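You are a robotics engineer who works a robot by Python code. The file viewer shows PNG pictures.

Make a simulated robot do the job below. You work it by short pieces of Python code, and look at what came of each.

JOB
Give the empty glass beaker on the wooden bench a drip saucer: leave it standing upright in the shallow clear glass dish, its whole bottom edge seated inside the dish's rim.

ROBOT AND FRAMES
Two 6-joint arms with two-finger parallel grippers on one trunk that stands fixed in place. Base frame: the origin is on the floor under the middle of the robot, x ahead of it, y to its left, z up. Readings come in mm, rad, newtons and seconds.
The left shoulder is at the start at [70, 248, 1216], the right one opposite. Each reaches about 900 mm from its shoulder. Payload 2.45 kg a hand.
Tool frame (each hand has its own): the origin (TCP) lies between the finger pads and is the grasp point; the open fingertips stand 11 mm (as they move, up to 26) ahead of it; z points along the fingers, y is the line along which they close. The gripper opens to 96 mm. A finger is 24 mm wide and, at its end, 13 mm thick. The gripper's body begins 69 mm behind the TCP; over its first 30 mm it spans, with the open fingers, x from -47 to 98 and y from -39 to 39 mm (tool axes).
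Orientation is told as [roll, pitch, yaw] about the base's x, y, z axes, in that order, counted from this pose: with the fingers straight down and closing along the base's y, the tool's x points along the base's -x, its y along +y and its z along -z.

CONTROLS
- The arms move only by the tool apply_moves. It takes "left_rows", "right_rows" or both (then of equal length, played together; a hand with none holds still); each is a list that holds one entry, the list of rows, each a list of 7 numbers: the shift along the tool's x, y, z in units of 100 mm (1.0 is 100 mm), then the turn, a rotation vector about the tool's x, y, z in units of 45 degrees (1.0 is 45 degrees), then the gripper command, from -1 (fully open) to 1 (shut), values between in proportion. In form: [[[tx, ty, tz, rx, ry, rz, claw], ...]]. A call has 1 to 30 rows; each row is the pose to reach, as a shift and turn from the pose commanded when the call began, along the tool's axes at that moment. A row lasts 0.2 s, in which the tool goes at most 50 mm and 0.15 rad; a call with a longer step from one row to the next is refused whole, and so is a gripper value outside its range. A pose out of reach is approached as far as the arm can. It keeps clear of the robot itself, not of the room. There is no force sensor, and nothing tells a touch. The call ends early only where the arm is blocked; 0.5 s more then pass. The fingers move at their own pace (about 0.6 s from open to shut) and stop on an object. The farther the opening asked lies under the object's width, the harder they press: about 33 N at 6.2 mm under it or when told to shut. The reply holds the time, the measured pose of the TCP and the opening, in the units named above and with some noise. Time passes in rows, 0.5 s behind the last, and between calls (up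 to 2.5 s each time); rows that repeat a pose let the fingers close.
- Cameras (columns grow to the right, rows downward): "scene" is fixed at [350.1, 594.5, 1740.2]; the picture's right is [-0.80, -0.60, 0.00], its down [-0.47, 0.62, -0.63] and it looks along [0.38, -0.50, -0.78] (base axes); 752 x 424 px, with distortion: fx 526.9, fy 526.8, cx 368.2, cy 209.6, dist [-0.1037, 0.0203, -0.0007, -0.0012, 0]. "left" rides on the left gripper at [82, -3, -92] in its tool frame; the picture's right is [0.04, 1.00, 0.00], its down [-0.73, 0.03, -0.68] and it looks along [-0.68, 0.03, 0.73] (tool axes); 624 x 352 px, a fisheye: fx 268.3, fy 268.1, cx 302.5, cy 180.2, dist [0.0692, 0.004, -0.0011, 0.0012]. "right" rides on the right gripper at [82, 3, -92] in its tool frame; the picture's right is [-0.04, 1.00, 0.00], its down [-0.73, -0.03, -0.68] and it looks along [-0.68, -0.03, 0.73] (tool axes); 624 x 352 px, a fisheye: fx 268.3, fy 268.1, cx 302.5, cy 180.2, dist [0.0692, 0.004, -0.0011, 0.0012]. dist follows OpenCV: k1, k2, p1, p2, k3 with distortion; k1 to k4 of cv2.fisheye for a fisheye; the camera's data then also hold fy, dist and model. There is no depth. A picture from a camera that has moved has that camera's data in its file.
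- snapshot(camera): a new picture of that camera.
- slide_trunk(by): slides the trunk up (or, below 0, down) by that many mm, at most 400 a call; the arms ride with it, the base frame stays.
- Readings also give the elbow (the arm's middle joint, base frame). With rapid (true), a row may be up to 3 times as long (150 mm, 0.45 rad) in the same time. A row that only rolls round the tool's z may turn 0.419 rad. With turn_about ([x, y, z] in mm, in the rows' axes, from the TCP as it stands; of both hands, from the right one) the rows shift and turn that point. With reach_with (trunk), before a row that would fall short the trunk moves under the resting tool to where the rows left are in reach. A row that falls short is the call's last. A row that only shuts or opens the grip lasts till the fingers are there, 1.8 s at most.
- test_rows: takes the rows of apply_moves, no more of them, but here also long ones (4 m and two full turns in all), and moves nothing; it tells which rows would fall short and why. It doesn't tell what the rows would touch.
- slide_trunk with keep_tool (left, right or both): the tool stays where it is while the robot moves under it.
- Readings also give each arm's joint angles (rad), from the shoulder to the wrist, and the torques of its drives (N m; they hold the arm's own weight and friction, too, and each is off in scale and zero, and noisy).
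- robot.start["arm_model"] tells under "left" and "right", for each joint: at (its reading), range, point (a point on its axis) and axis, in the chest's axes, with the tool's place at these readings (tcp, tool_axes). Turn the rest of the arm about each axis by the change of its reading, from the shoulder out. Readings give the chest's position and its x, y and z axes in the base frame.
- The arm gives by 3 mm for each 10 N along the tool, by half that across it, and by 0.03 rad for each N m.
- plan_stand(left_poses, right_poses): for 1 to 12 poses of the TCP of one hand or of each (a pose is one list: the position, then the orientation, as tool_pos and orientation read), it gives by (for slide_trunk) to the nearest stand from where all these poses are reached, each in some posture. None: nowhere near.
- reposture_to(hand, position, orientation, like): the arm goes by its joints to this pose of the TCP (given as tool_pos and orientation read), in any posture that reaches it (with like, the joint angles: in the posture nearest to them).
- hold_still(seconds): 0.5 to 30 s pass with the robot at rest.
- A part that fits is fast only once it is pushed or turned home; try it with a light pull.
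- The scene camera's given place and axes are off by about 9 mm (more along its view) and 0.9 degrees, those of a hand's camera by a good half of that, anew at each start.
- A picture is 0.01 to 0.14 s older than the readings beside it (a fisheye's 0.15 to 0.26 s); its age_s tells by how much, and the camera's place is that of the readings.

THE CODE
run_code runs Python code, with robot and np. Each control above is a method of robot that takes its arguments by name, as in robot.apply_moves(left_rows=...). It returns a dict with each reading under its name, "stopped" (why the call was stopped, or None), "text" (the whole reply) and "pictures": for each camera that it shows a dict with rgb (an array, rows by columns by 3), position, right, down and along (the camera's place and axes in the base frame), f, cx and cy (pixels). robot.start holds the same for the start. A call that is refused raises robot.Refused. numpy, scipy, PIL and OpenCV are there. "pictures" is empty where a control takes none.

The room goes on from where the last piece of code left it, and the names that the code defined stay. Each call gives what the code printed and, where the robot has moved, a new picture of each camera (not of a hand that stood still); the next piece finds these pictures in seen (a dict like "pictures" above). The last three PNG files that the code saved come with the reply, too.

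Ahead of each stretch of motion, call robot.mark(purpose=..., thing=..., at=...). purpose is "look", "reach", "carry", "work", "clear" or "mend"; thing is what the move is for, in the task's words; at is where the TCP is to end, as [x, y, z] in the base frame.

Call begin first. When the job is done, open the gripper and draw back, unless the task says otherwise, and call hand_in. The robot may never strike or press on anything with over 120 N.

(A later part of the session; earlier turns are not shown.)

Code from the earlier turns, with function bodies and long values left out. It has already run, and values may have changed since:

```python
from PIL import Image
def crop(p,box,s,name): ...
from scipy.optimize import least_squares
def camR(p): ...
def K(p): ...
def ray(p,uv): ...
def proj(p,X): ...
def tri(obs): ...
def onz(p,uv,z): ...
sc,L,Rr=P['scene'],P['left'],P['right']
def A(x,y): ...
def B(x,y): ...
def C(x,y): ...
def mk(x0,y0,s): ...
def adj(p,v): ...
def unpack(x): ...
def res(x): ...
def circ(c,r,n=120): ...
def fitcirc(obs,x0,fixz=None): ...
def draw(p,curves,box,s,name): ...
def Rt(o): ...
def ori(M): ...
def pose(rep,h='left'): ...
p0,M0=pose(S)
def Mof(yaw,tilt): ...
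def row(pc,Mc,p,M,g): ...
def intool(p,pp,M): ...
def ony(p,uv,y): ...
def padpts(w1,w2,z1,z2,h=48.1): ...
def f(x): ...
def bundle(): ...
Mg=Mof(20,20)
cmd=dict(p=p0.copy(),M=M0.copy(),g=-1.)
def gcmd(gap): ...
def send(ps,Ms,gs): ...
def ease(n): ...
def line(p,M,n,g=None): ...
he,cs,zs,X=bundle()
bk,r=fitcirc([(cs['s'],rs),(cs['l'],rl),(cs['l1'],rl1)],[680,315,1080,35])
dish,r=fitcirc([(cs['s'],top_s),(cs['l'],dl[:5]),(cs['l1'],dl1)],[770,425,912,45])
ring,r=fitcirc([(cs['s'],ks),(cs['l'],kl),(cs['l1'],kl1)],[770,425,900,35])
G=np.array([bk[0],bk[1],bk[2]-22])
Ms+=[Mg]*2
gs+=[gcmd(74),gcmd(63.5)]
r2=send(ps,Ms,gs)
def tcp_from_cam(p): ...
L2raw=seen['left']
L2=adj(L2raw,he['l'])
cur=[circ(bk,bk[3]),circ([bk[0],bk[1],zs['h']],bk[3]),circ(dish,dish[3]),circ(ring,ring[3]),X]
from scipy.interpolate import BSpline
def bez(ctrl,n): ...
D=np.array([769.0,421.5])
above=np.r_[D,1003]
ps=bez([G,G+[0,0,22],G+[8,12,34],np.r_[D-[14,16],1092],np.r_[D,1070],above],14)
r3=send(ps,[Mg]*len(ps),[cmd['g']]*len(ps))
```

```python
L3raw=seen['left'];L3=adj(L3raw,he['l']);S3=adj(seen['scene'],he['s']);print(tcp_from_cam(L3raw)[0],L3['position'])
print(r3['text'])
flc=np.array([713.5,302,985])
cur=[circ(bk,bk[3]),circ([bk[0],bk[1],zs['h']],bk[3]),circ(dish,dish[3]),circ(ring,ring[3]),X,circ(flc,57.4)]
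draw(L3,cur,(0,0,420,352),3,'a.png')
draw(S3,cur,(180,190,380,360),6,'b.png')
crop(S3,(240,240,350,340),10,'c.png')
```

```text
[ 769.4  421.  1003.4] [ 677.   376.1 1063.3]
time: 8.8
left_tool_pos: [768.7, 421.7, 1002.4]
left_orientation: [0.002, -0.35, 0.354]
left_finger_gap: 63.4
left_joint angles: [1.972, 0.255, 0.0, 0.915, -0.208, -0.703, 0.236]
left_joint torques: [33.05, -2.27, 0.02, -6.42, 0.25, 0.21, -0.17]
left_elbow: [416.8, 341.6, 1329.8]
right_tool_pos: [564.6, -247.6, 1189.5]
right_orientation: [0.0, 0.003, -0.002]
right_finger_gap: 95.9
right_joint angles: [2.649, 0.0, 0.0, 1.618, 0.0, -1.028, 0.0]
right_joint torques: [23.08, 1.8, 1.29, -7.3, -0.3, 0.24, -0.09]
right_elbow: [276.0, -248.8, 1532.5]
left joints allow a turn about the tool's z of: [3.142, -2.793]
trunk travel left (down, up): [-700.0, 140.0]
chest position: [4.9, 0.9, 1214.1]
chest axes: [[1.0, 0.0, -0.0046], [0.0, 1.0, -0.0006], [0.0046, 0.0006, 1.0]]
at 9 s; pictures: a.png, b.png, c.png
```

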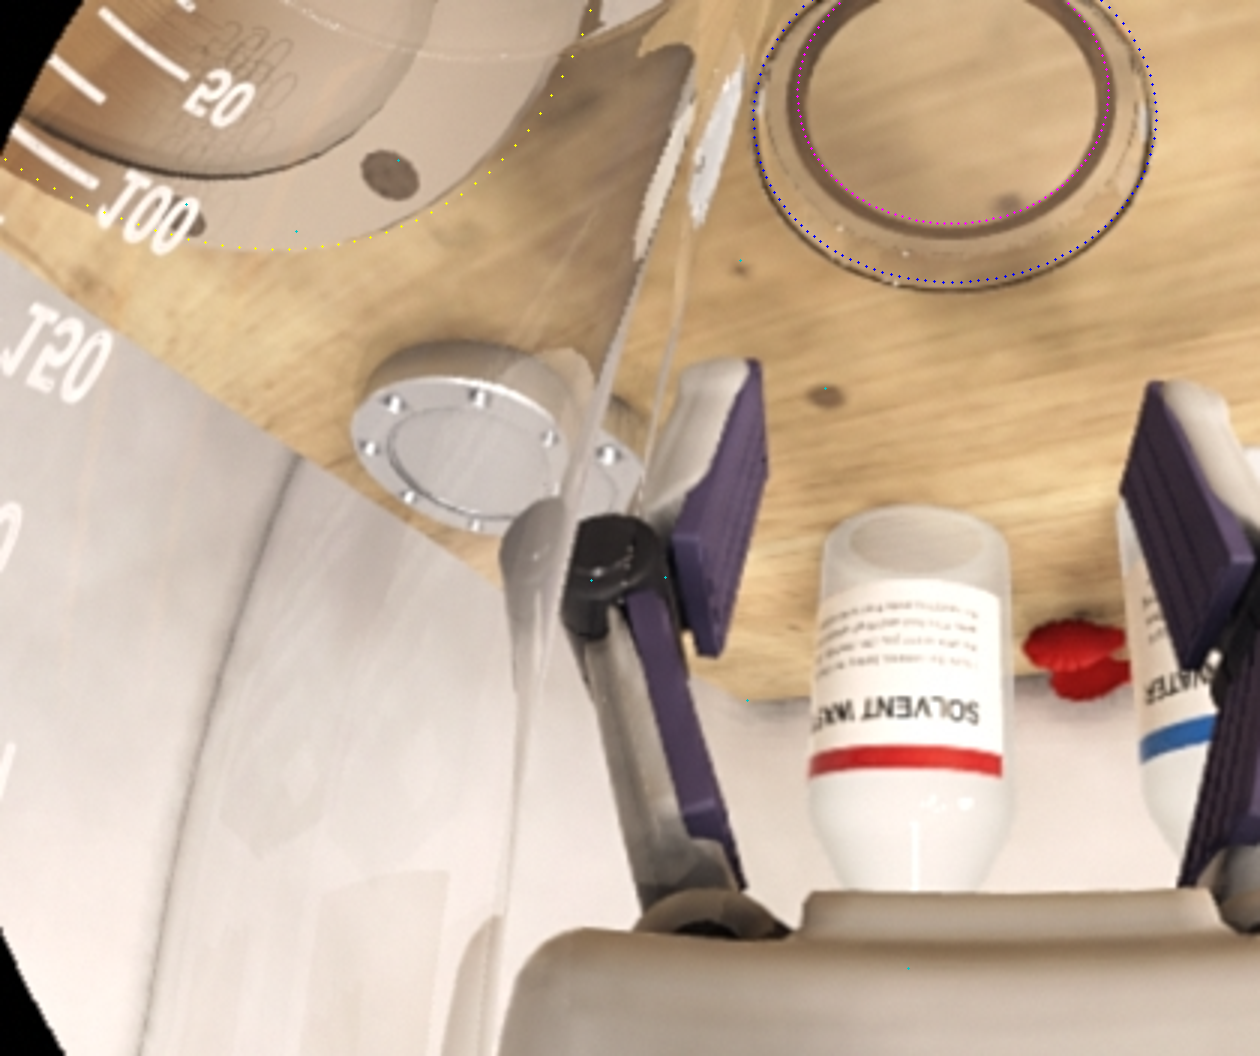

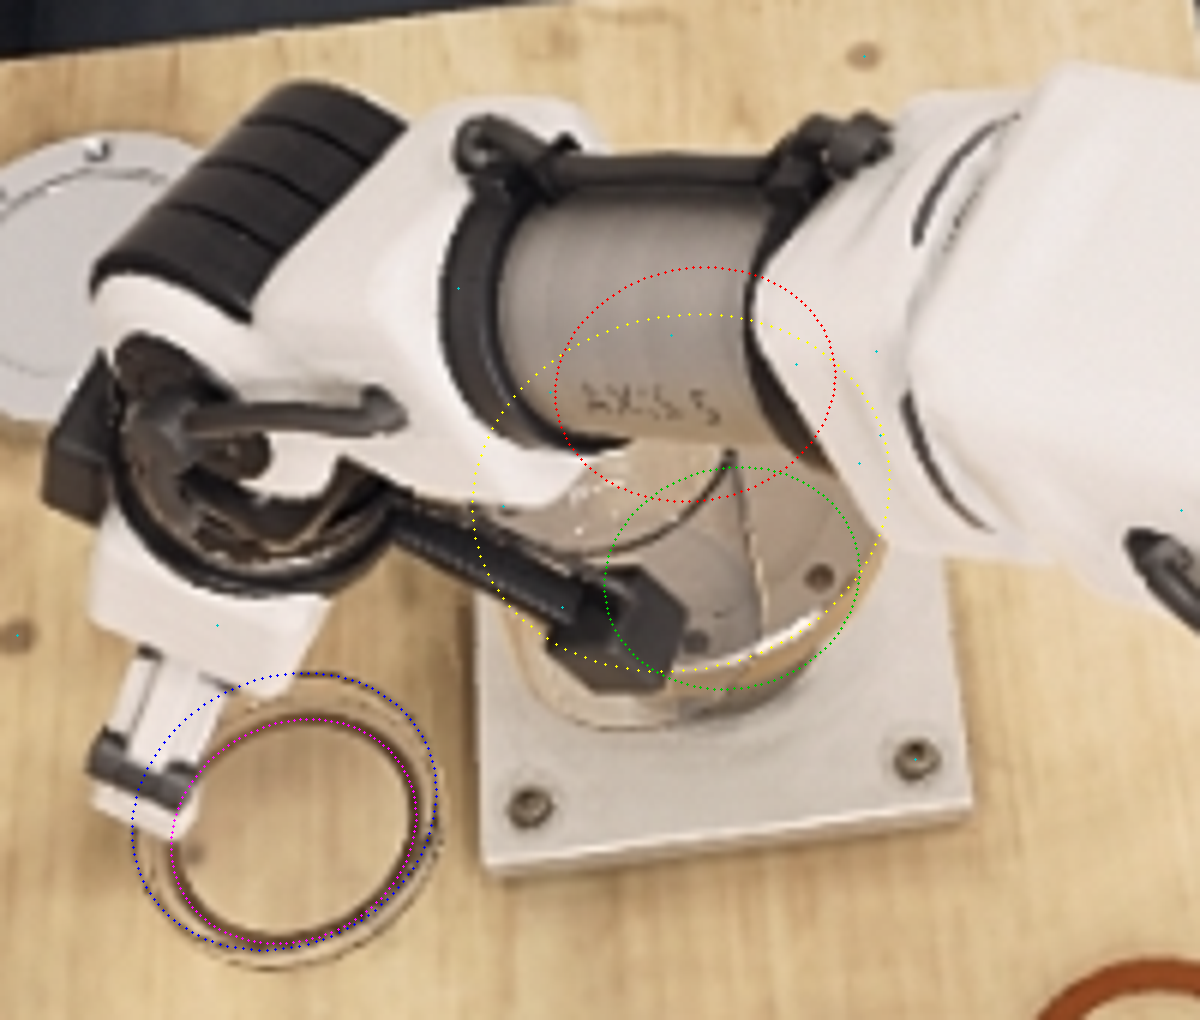

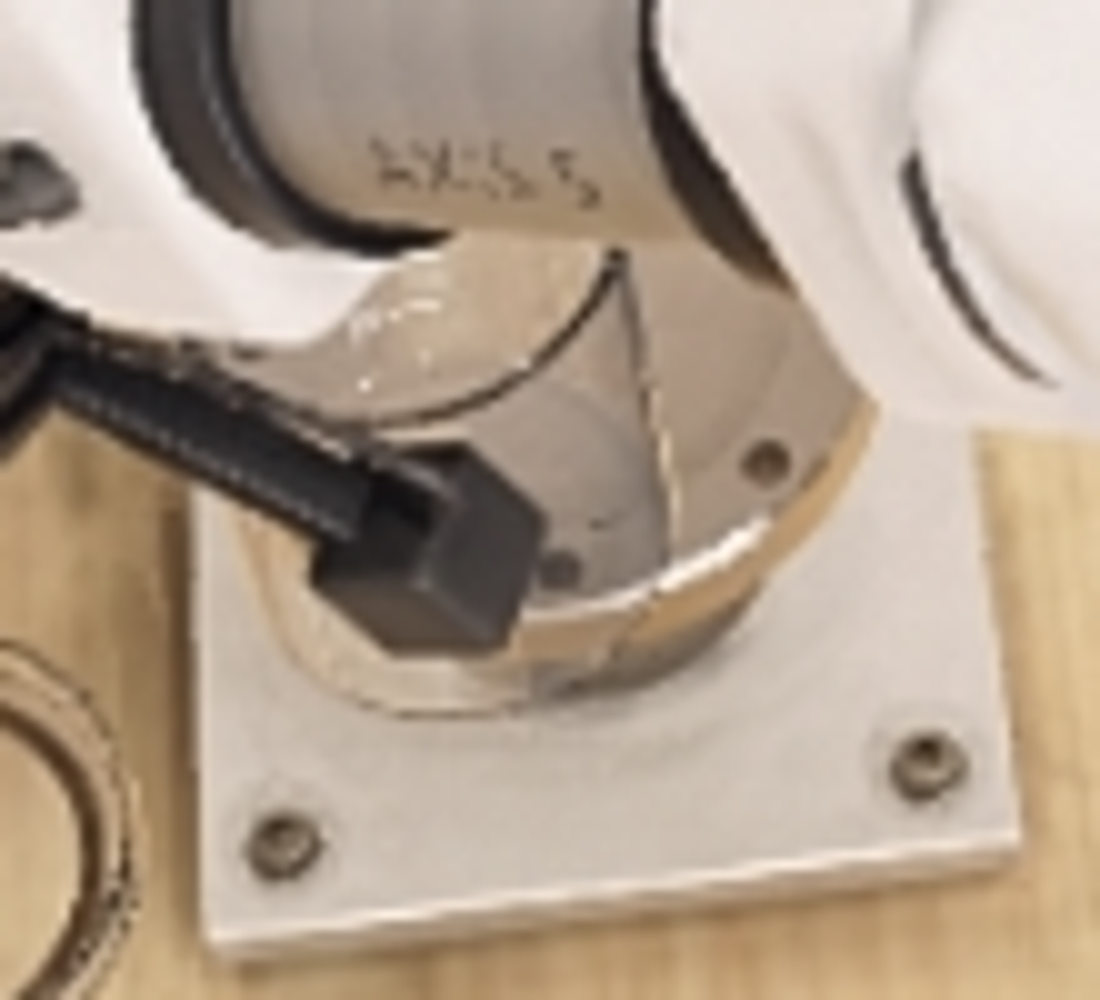

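```python
R4raw=robot.snapshot(camera='right')['pictures']['right'];R4=adj(R4raw,he['r'])
S4=adj(robot.snapshot(camera='scene')['pictures']['scene'],he['s'])
L4raw=robot.snapshot(camera='left')['pictures']['left'];L4=adj(L4raw,he['l'])
K10=mk(240,240,10)
rim3=[K10(*q) for q in [(617,265),(590,305),(550,350),(500,387),(440,412),(380,425),(320,420),(260,398)]]
bot3=[K10(*q) for q in [(285,640),(330,685),(400,712),(470,717),(530,706),(605,660),(650,610)]]
b3,r=fitcirc([(S3,rim3)],[700,340,1080,34.4],1080.2);print('rim free r',b3,r)
for nm,uv,z,rr in (('rim',rim3,1080.2,34.4),('bot',bot3,986.5,33.8)):
    q=onz(S3,uv,z)[:,:2]; s=least_squares(lambda c:np.hypot(*(q-c).T)-rr,[700,340]);print(nm,s.x,s.fun)
    if nm=='rim': b3=np.r_[s.x,z,rr]
cur=[circ(b3,b3[3]),circ([b3[0],b3[1],985],b3[3]),circ([b3[0],b3[1],1030],b3[3]),circ([b3[0],b3[1],1060],b3[3]),circ(flc,57.4)]
draw(S4,cur,(240,240,350,340),10,'a.png');draw(L4,cur,(0,0,420,352),3,'b.png');draw(R4,cur,(520,90,624,240),7,'c.png')
```

```text
rim free r [ 694.7  340.7 1080.2   34.8] [ 0.6 -0.3 -0.4 -0.1  0.   0.6  0.2 -0.4  0. ]
rim [694.3 340.9] [ 0.6 -0.3 -0.5 -0.2 -0.   0.5  0.2 -0.3]
bot [694.5 340.1] [-0.1  0.1 -0.2 -0.   0.3 -0.2  0. ]
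at 9 s; pictures: a.png, b.png, c.png
```

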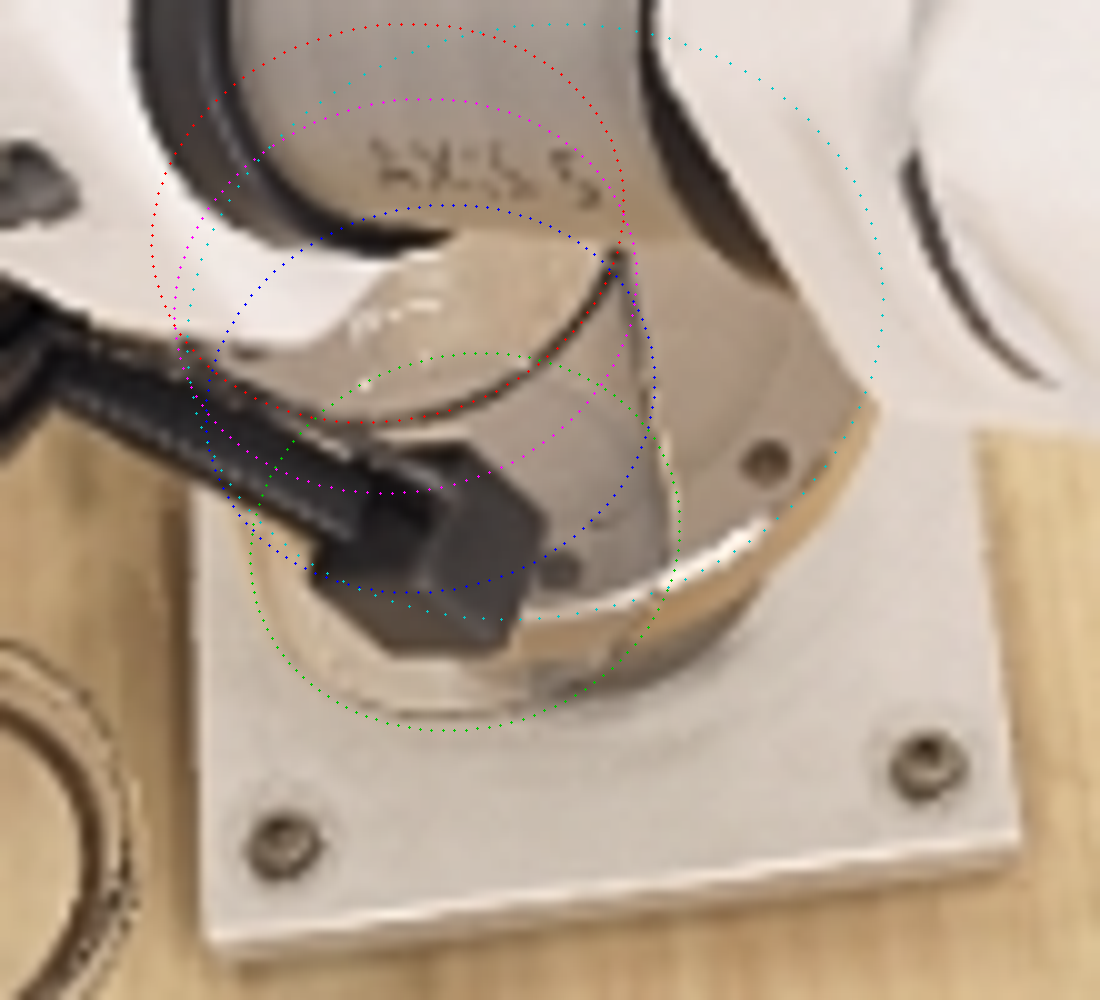

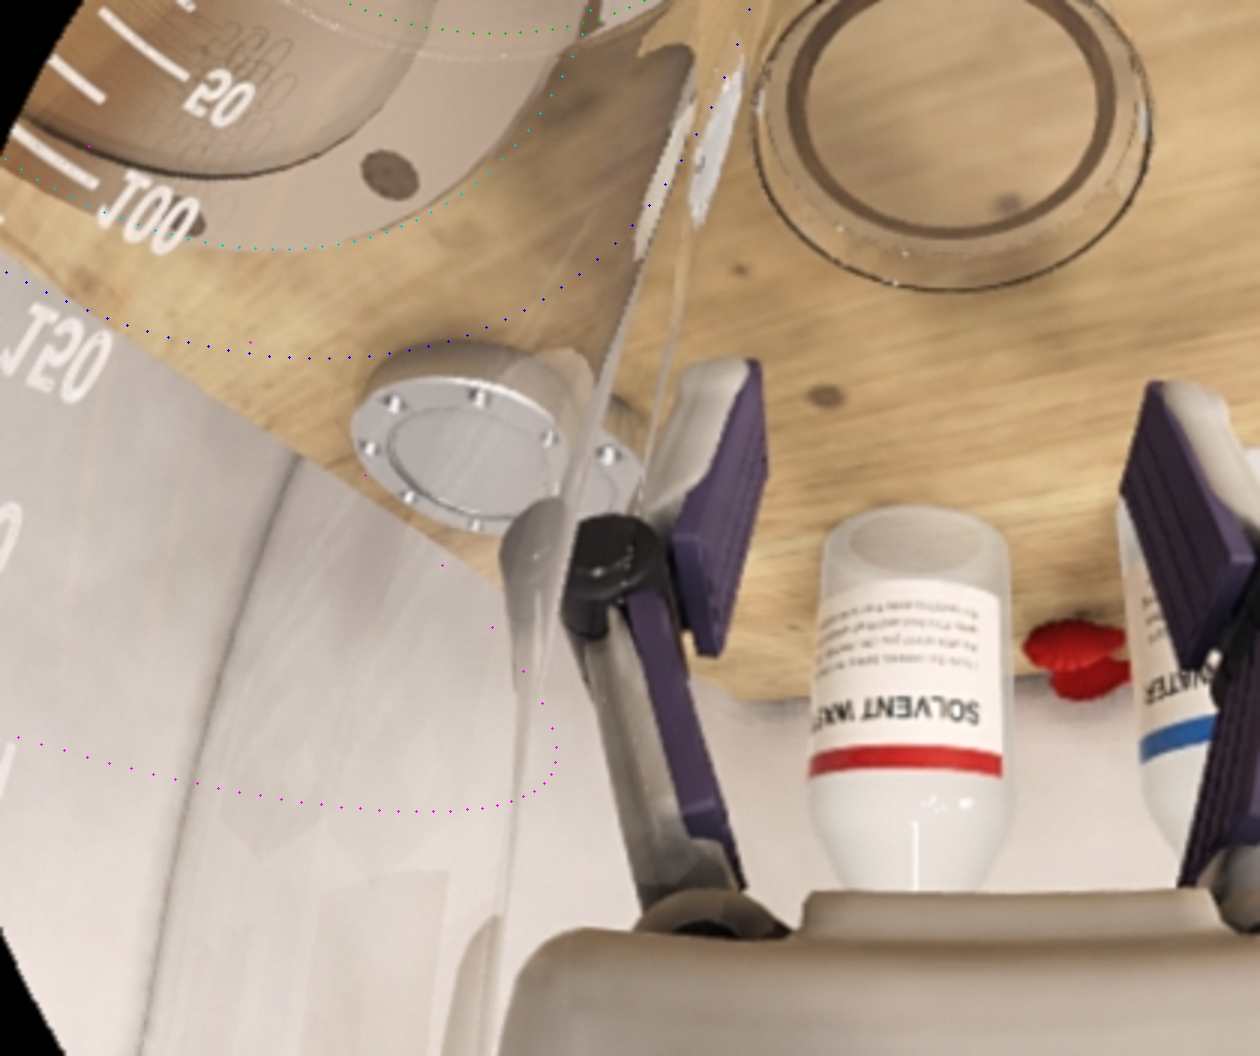

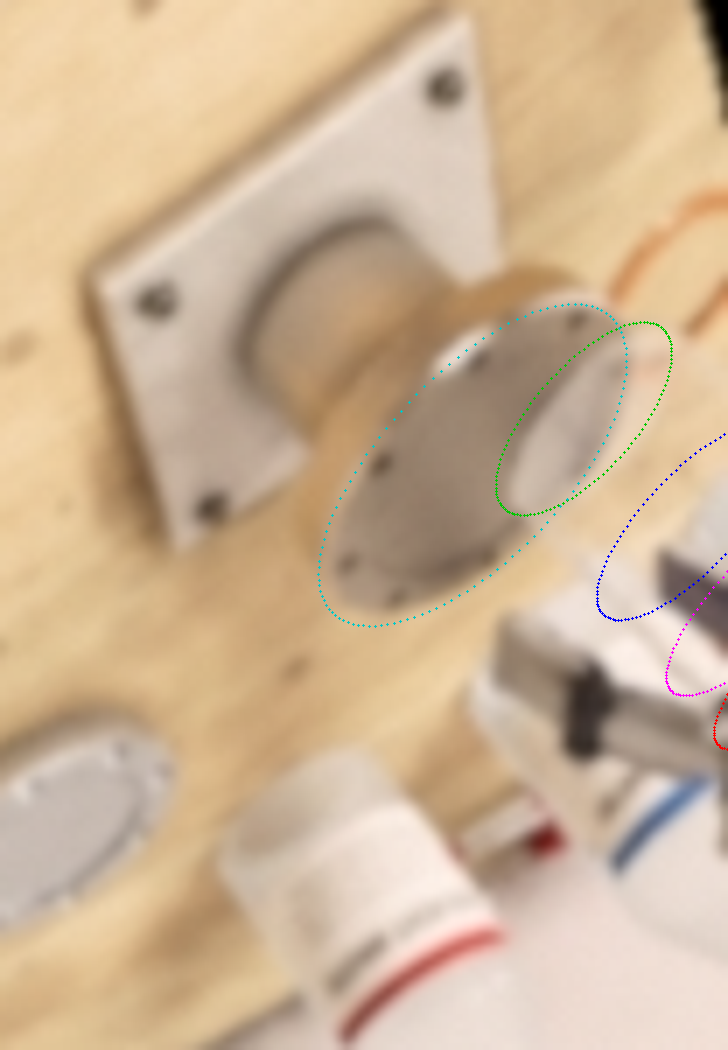

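```python
crop(L2,(165,105,285,255),7,'a.png');crop(L2,(355,105,475,255),7,'b.png')
im=np.concatenate([np.array(Image.fromarray(p['rgb']).crop((165,105,475,315)).resize((1240,840),Image.BICUBIC))[:620] for p in (L2,L4)],0);Image.fromarray(im).save('c.png')
print(r2['text'])
```

```text
time: 4.9
left_tool_pos: [682.6, 315.7, 1059.8]
left_orientation: [0.001, -0.35, 0.345]
left_finger_gap: 69.1
left_joint angles: [2.323, 0.101, 0.0, 1.513, -0.344, -0.487, 0.539]
left_joint torques: [27.99, -0.55, -0.15, -5.89, 0.31, 0.09, -0.2]
left_elbow: [364.2, 285.4, 1449.3]
right_tool_pos: [563.0, -247.6, 1189.3]
right_orientation: [0.0, 0.003, -0.002]
right_finger_gap: 95.9
right_joint angles: [2.648, 0.0, 0.0, 1.618, 0.0, -1.028, 0.0]
right_joint torques: [23.34, 1.92, 1.49, -7.71, -0.27, 0.21, -0.1]
right_elbow: [276.0, -248.8, 1532.5]
left joints allow a turn about the tool's z of: [3.491, -2.443]
trunk travel left (down, up): [-700.0, 140.0]
chest position: [5.3, 0.2, 1215.2]
chest axes: [[1.0, 0.0, -0.0042], [0.0, 1.0, -0.0001], [0.0042, 0.0001, 1.0]]
at 9 s; pictures: a.png, b.png, c.png
```

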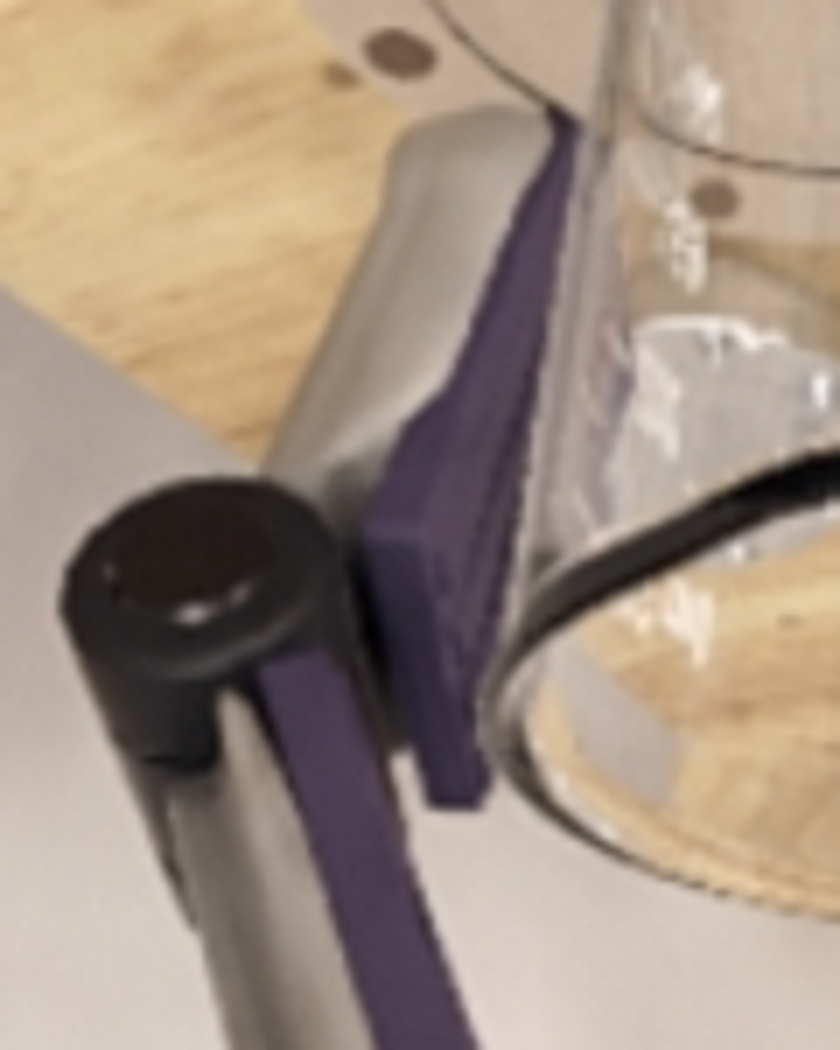

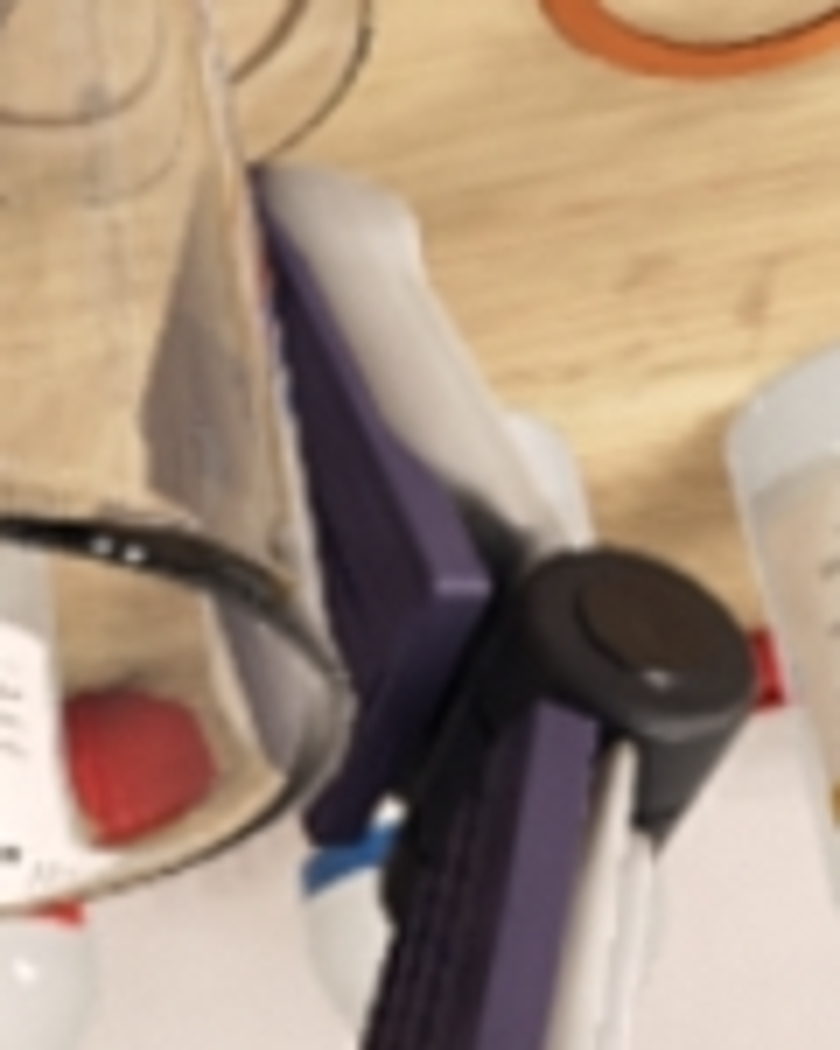

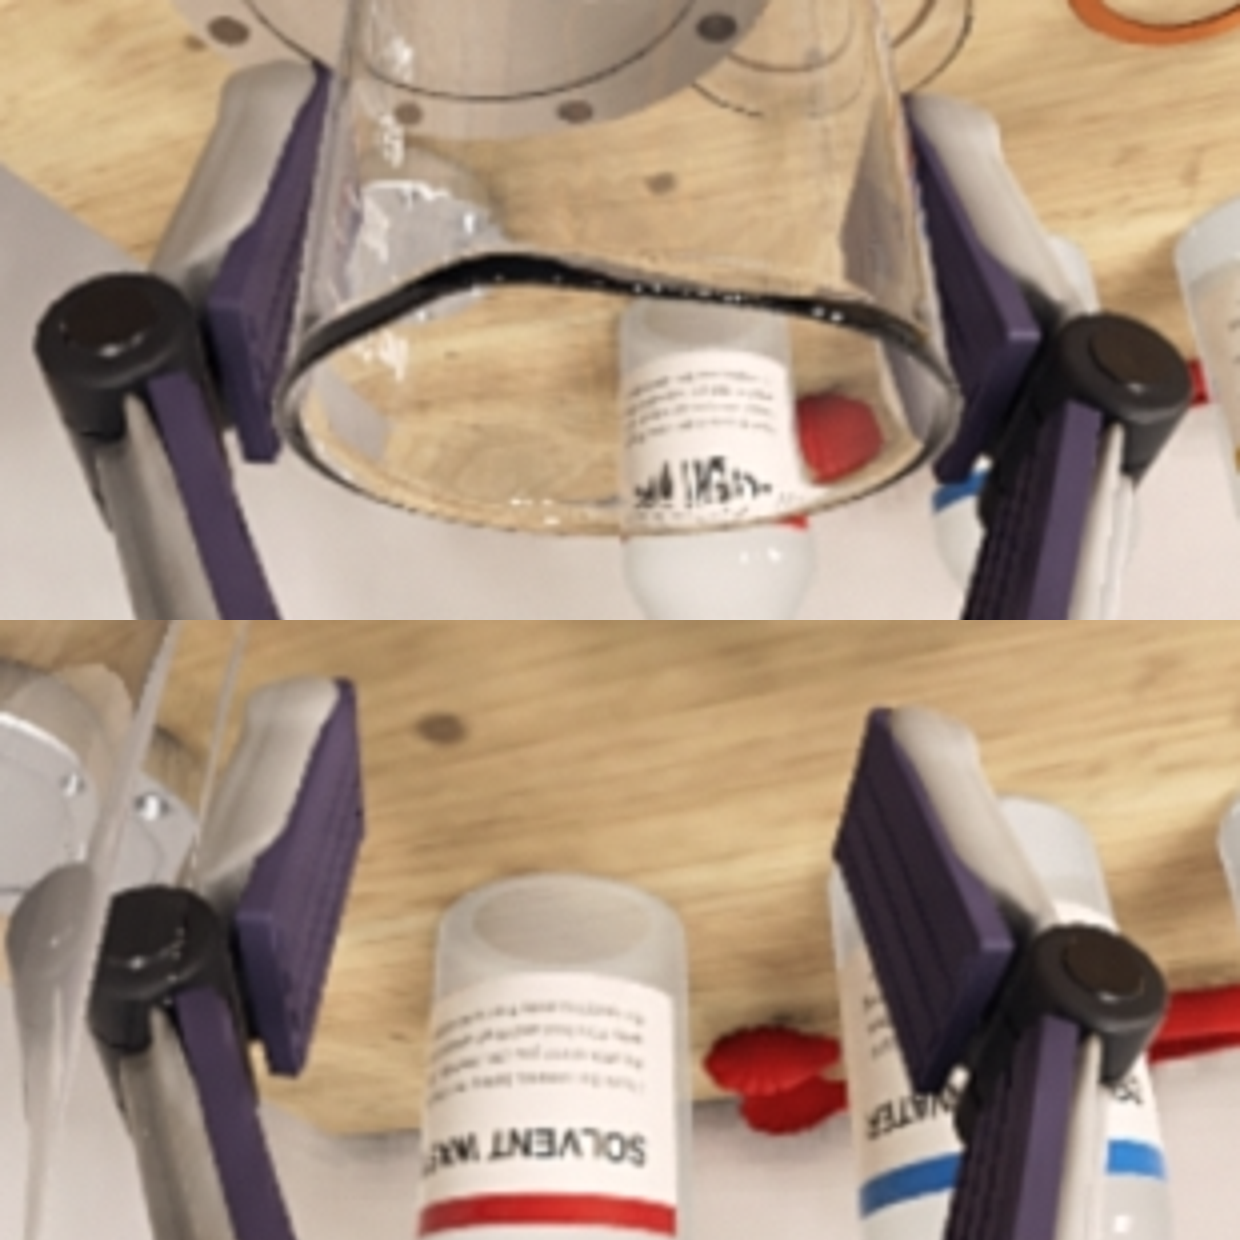

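```python
b3[:2]=[694.4,340.5]
G=np.array([b3[0],b3[1],1080.2-27]);pre=G-68*Mg[:,2]
c0=cmd['p'].copy();yv=Mg[:,1]
side=c0+24*yv
ps=bez([c0,c0+18*yv,side+[0,0,6],side+[0,0,60],side+[-4,-4,128],pre+[28,38,16],pre],14)
gs=[cmd['g']]*4+[-1.]*10
fw=np.array([np.cos(np.radians(20)),np.sin(np.radians(20)),0])
for q in ps: 
    d=np.r_[b3[:2],0]-q; print(q,'beaker fwd/lat',round(d@fw),round(d@yv))
robot.mark(purpose='mend',thing='empty glass beaker',at=pre.round(0).tolist())
r4=send(ps,[Mg]*len(ps),gs)
```

```text
[ 767.7  425.1 1003.1] beaker fwd/lat -98 -54
[ 764.1  435.  1004.4] beaker fwd/lat -98 -65
[ 761.3  442.7 1017.2] beaker fwd/lat -98 -73
[ 760.8  443.8 1038.1] beaker fwd/lat -98 -74
[ 760.2  443.5 1062.5] beaker fwd/lat -97 -74
[ 758.4  441.4 1088.9] beaker fwd/lat -95 -73
[ 750.   431.4 1113. ] beaker fwd/lat -83 -66
[ 734.5  412.4 1125.4] beaker fwd/lat -62 -54
[ 718.   391.9 1129. ] beaker fwd/lat -40 -40
[ 703.   372.7 1128.2] beaker fwd/lat -19 -27
[ 690.4  356.3 1125.1] beaker fwd/lat -2 -16
[ 680.8  343.6 1121.3] beaker fwd/lat 12 -8
[ 674.7  335.5 1118.3] beaker fwd/lat 20 -2
[ 672.5  332.5 1117.1] beaker fwd/lat 23 0
None 12.0 [671.5, 333.0, 1118.7] [  0.1 -20.1  20.2] 95.5 [26.99, -1.38, -0.11, -6.06, 0.3, 0.16, -0.19] aim [ 672.5  332.5 1117.1]
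at 12 s; pictures: scene, left
```

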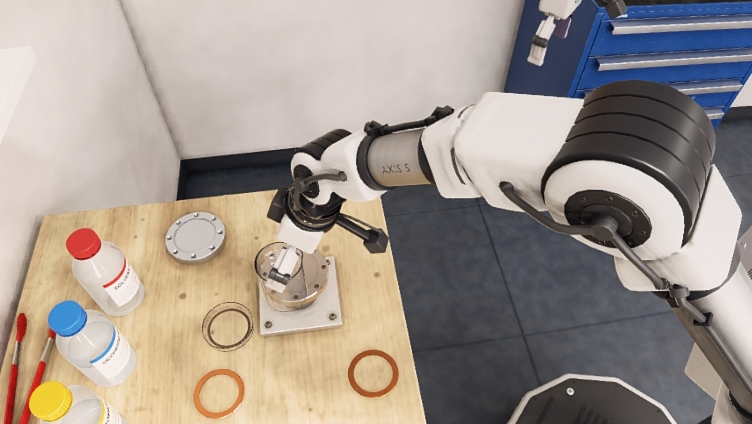

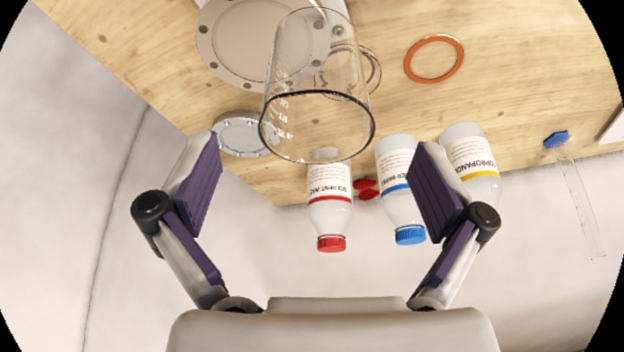

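```python
L5raw=seen['left'];L5=adj(L5raw,he['l']);S5=adj(seen['scene'],he['s']);print(tcp_from_cam(L5raw)[0])
cur=[circ(b3,b3[3]),circ([b3[0],b3[1],zs['h']],b3[3]),circ(dish,dish[3]),circ(ring,ring[3]),X]
draw(L5,cur,(190,0,410,180),6,'a.png')
draw(S5,cur,(220,210,360,350),7,'b.png')
```

```text
[ 672.7  331.7 1118.5]
at 12 s; pictures: a.png, b.png
```

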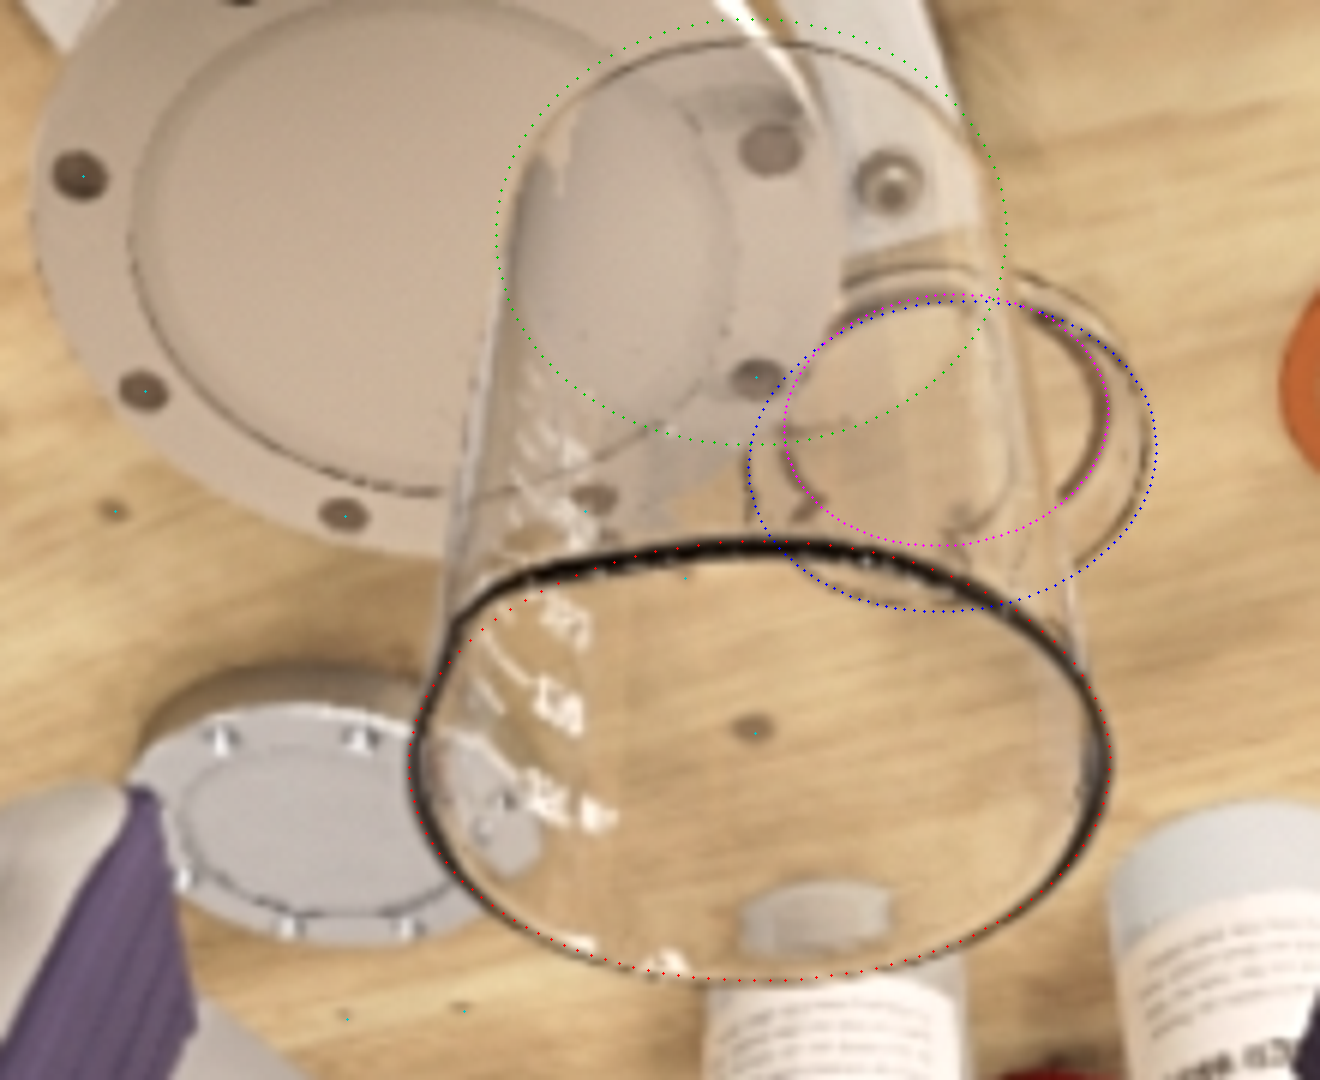

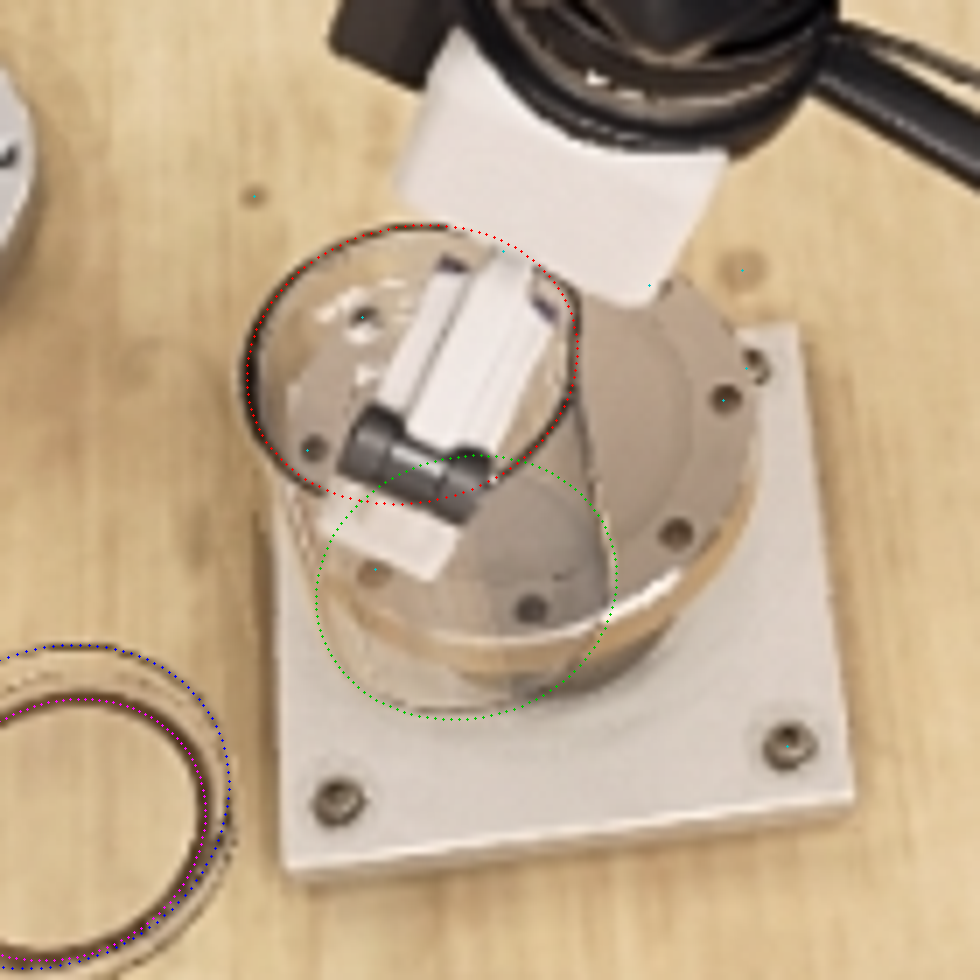

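```python
G=np.array([b3[0]+.4,b3[1],1080.2-28])
robot.mark(purpose='mend',thing='empty glass beaker',at=G.round(0).tolist())
ps,Ms,gs=line(G,Mg,6)
gs[-1]=gcmd(88)
ps+=[G]*2;Ms+=[Mg]*2;gs+=[gcmd(74),1.]
r5=send(ps,Ms,gs)
L6raw=robot.snapshot(camera='left')['pictures']['left'];L6=adj(L6raw,he['l']);print(tcp_from_cam(L6raw)[0])
if 64<r5['left_finger_gap']<73:
    robot.mark(purpose='carry',thing='empty glass beaker',at=(G+[0,0,14]).round(0).tolist())
    r6=send(*line(G+[0,0,14],Mg,3))
crop(L6,(170,0,470,270),4,'a.png')
```

```text
None 14.7 [694.4, 340.9, 1052.4] [  0.2 -20.1  20.2] 68.0 [28.51, -1.9, -0.14, -5.7, 0.21, 0.1, -0.16] aim [ 694.8  340.5 1052.2]
[ 694.9  339.9 1053.2]
None 15.7 [693.6, 340.8, 1068.3] [  0.2 -19.9  20.1] 68.0 [29.52, -1.34, -0.02, -5.89, 0.16, 0.3, -0.15] aim [ 694.8  340.5 1066.2]
at 16 s; pictures: scene, left, a.png
```

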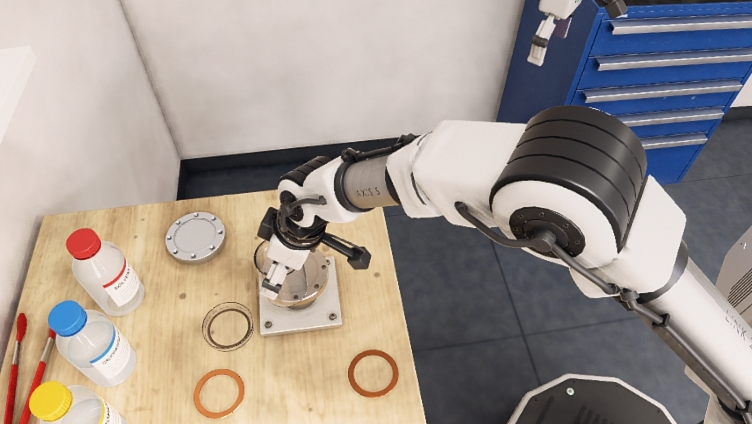

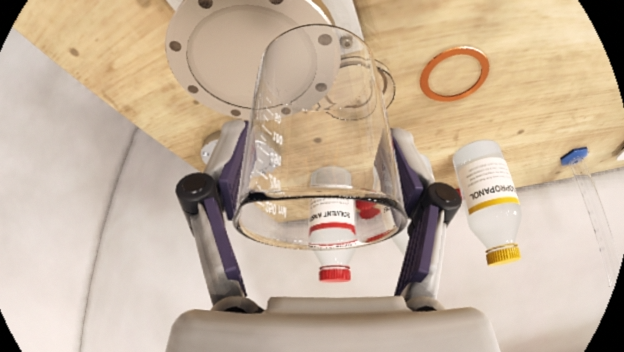

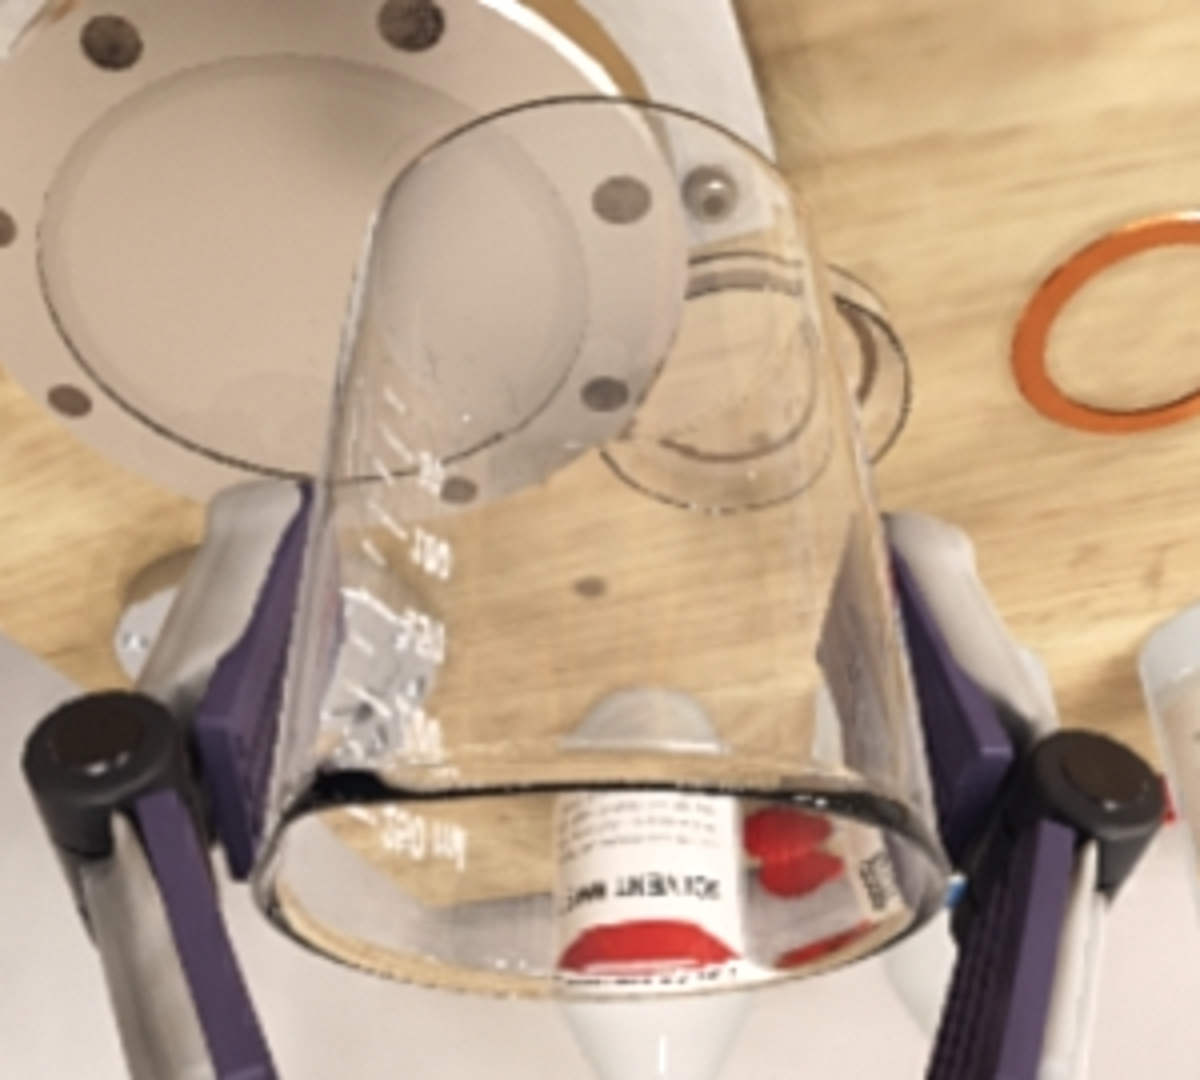

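```python
L7raw=seen['left'];L7=adj(L7raw,he['l']);t6,M6=tcp_from_cam(L6raw);t7,M7=tcp_from_cam(L7raw);print(t6,t7)
crop(L7,(170,0,470,270),4,'a.png')
im=((L6['rgb'].astype(float)+L7['rgb'])/2).astype(np.uint8);crop({'rgb':im},(170,0,470,270),4,'b.png')
```

```text
[ 694.9  339.9 1053.2] [ 694.2  340.4 1067.6]
at 16 s; pictures: a.png, b.png
```

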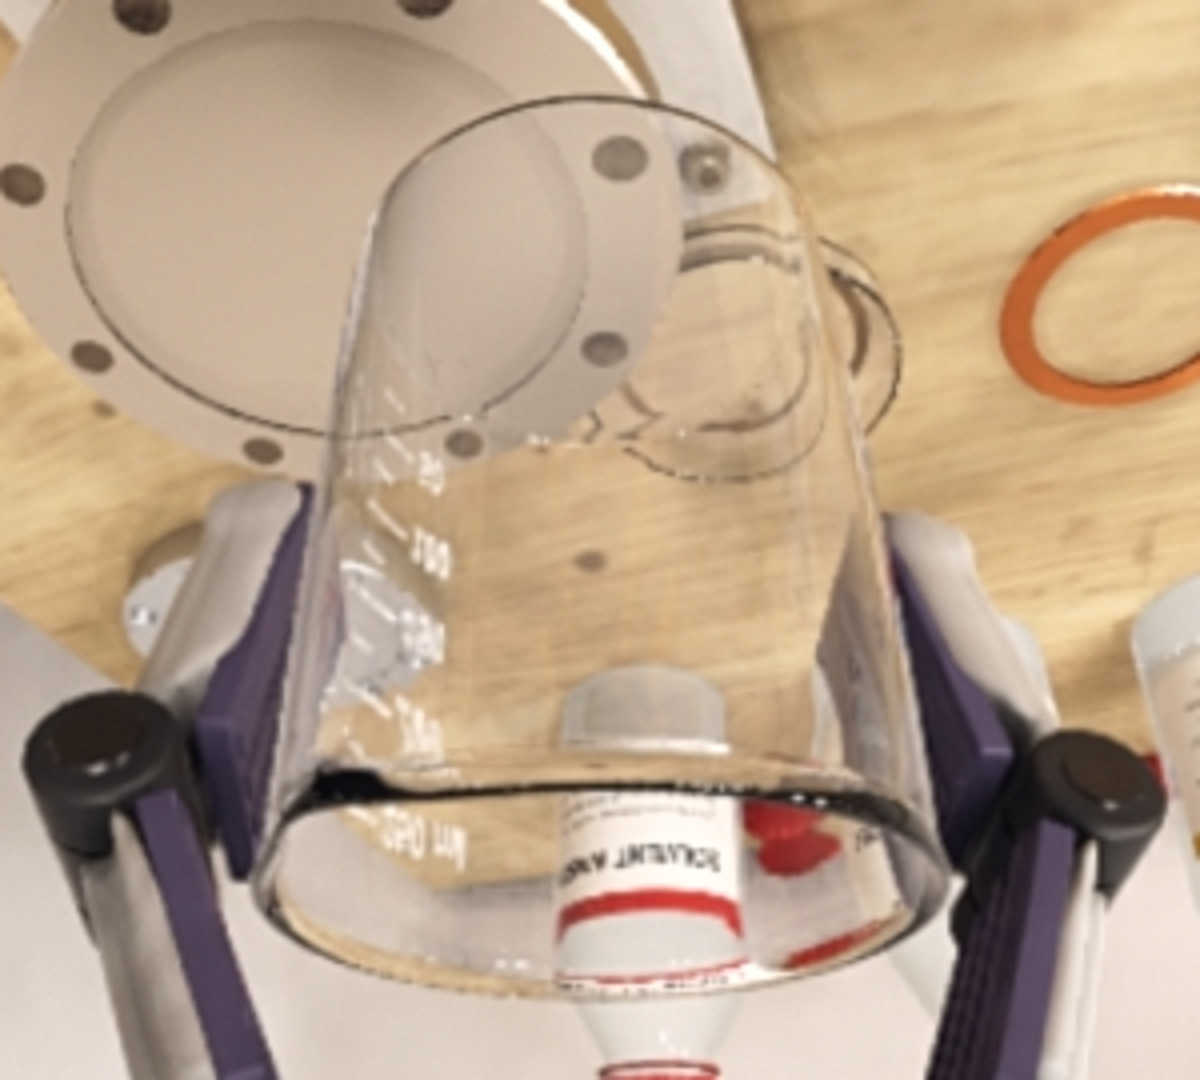

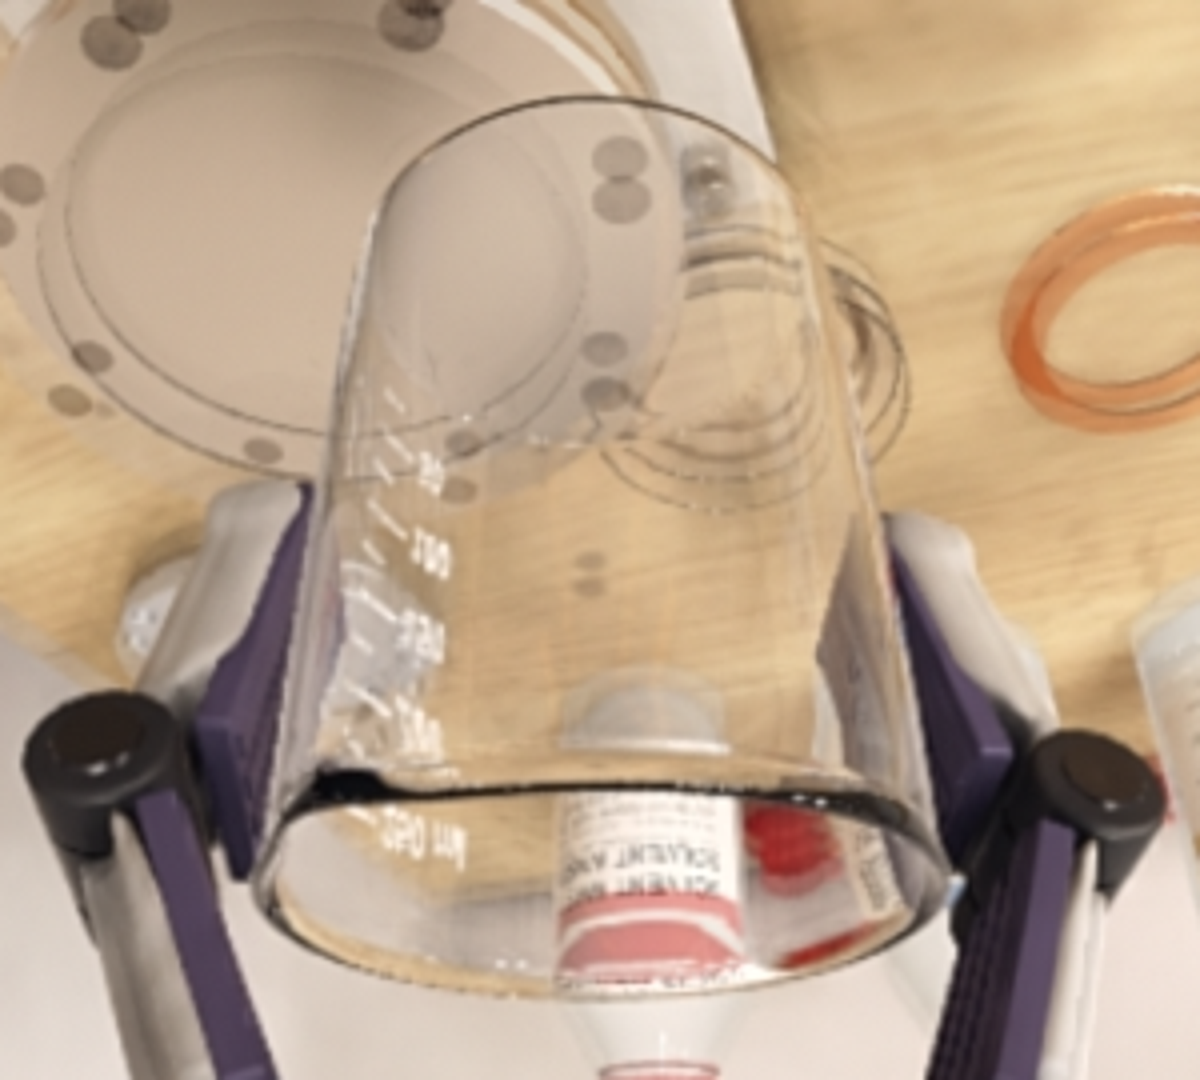

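```python
c0=cmd['p'].copy();above=np.r_[D,990]
ps=bez([c0,c0+[14,16,4],np.r_[D-[14,15],1071],np.r_[D,1056],above],13)
for q in ps: print(q,'bottom',round(q[2]-67.5),'gap to flange',round(np.hypot(q[0]-713.5,q[1]-302)-92.5))
robot.mark(purpose='carry',thing='empty glass beaker',at=[769,421,968])
r7=send(ps,[Mg]*len(ps),[1.]*len(ps))
```

```text
[ 696.7  342.6 1066.7] bottom 999 gap to flange -49
[ 701.9  348.6 1067.8] bottom 1000 gap to flange -45
[ 710.1  357.6 1068.9] bottom 1001 gap to flange -37
[ 720.5  369.  1069.5] bottom 1002 gap to flange -25
[ 732.5  382.1 1069.1] bottom 1002 gap to flange -10
[ 745.5  396.2 1067.4] bottom 1000 gap to flange 7
[ 758.1  409.8 1061.5] bottom 994 gap to flange 24
[ 765.3  417.5 1045.9] bottom 978 gap to flange 34
[ 767.7  420.2 1028.5] bottom 961 gap to flange 38
[ 768.6  421.1 1013.1] bottom 946 gap to flange 39
[ 768.9  421.4 1000.9] bottom 933 gap to flange 39
[769.  421.5 992.9] bottom 925 gap to flange 39
[769.  421.5 990. ] bottom 922 gap to flange 39
None 18.7 [768.6, 423.2, 991.1] [  0.1 -19.9  20.2] 68.0 [33.63, -1.51, -0.09, -6.67, 0.22, 0.34, -0.17] aim [769.  421.5 990. ]
at 19 s; pictures: scene, left
```

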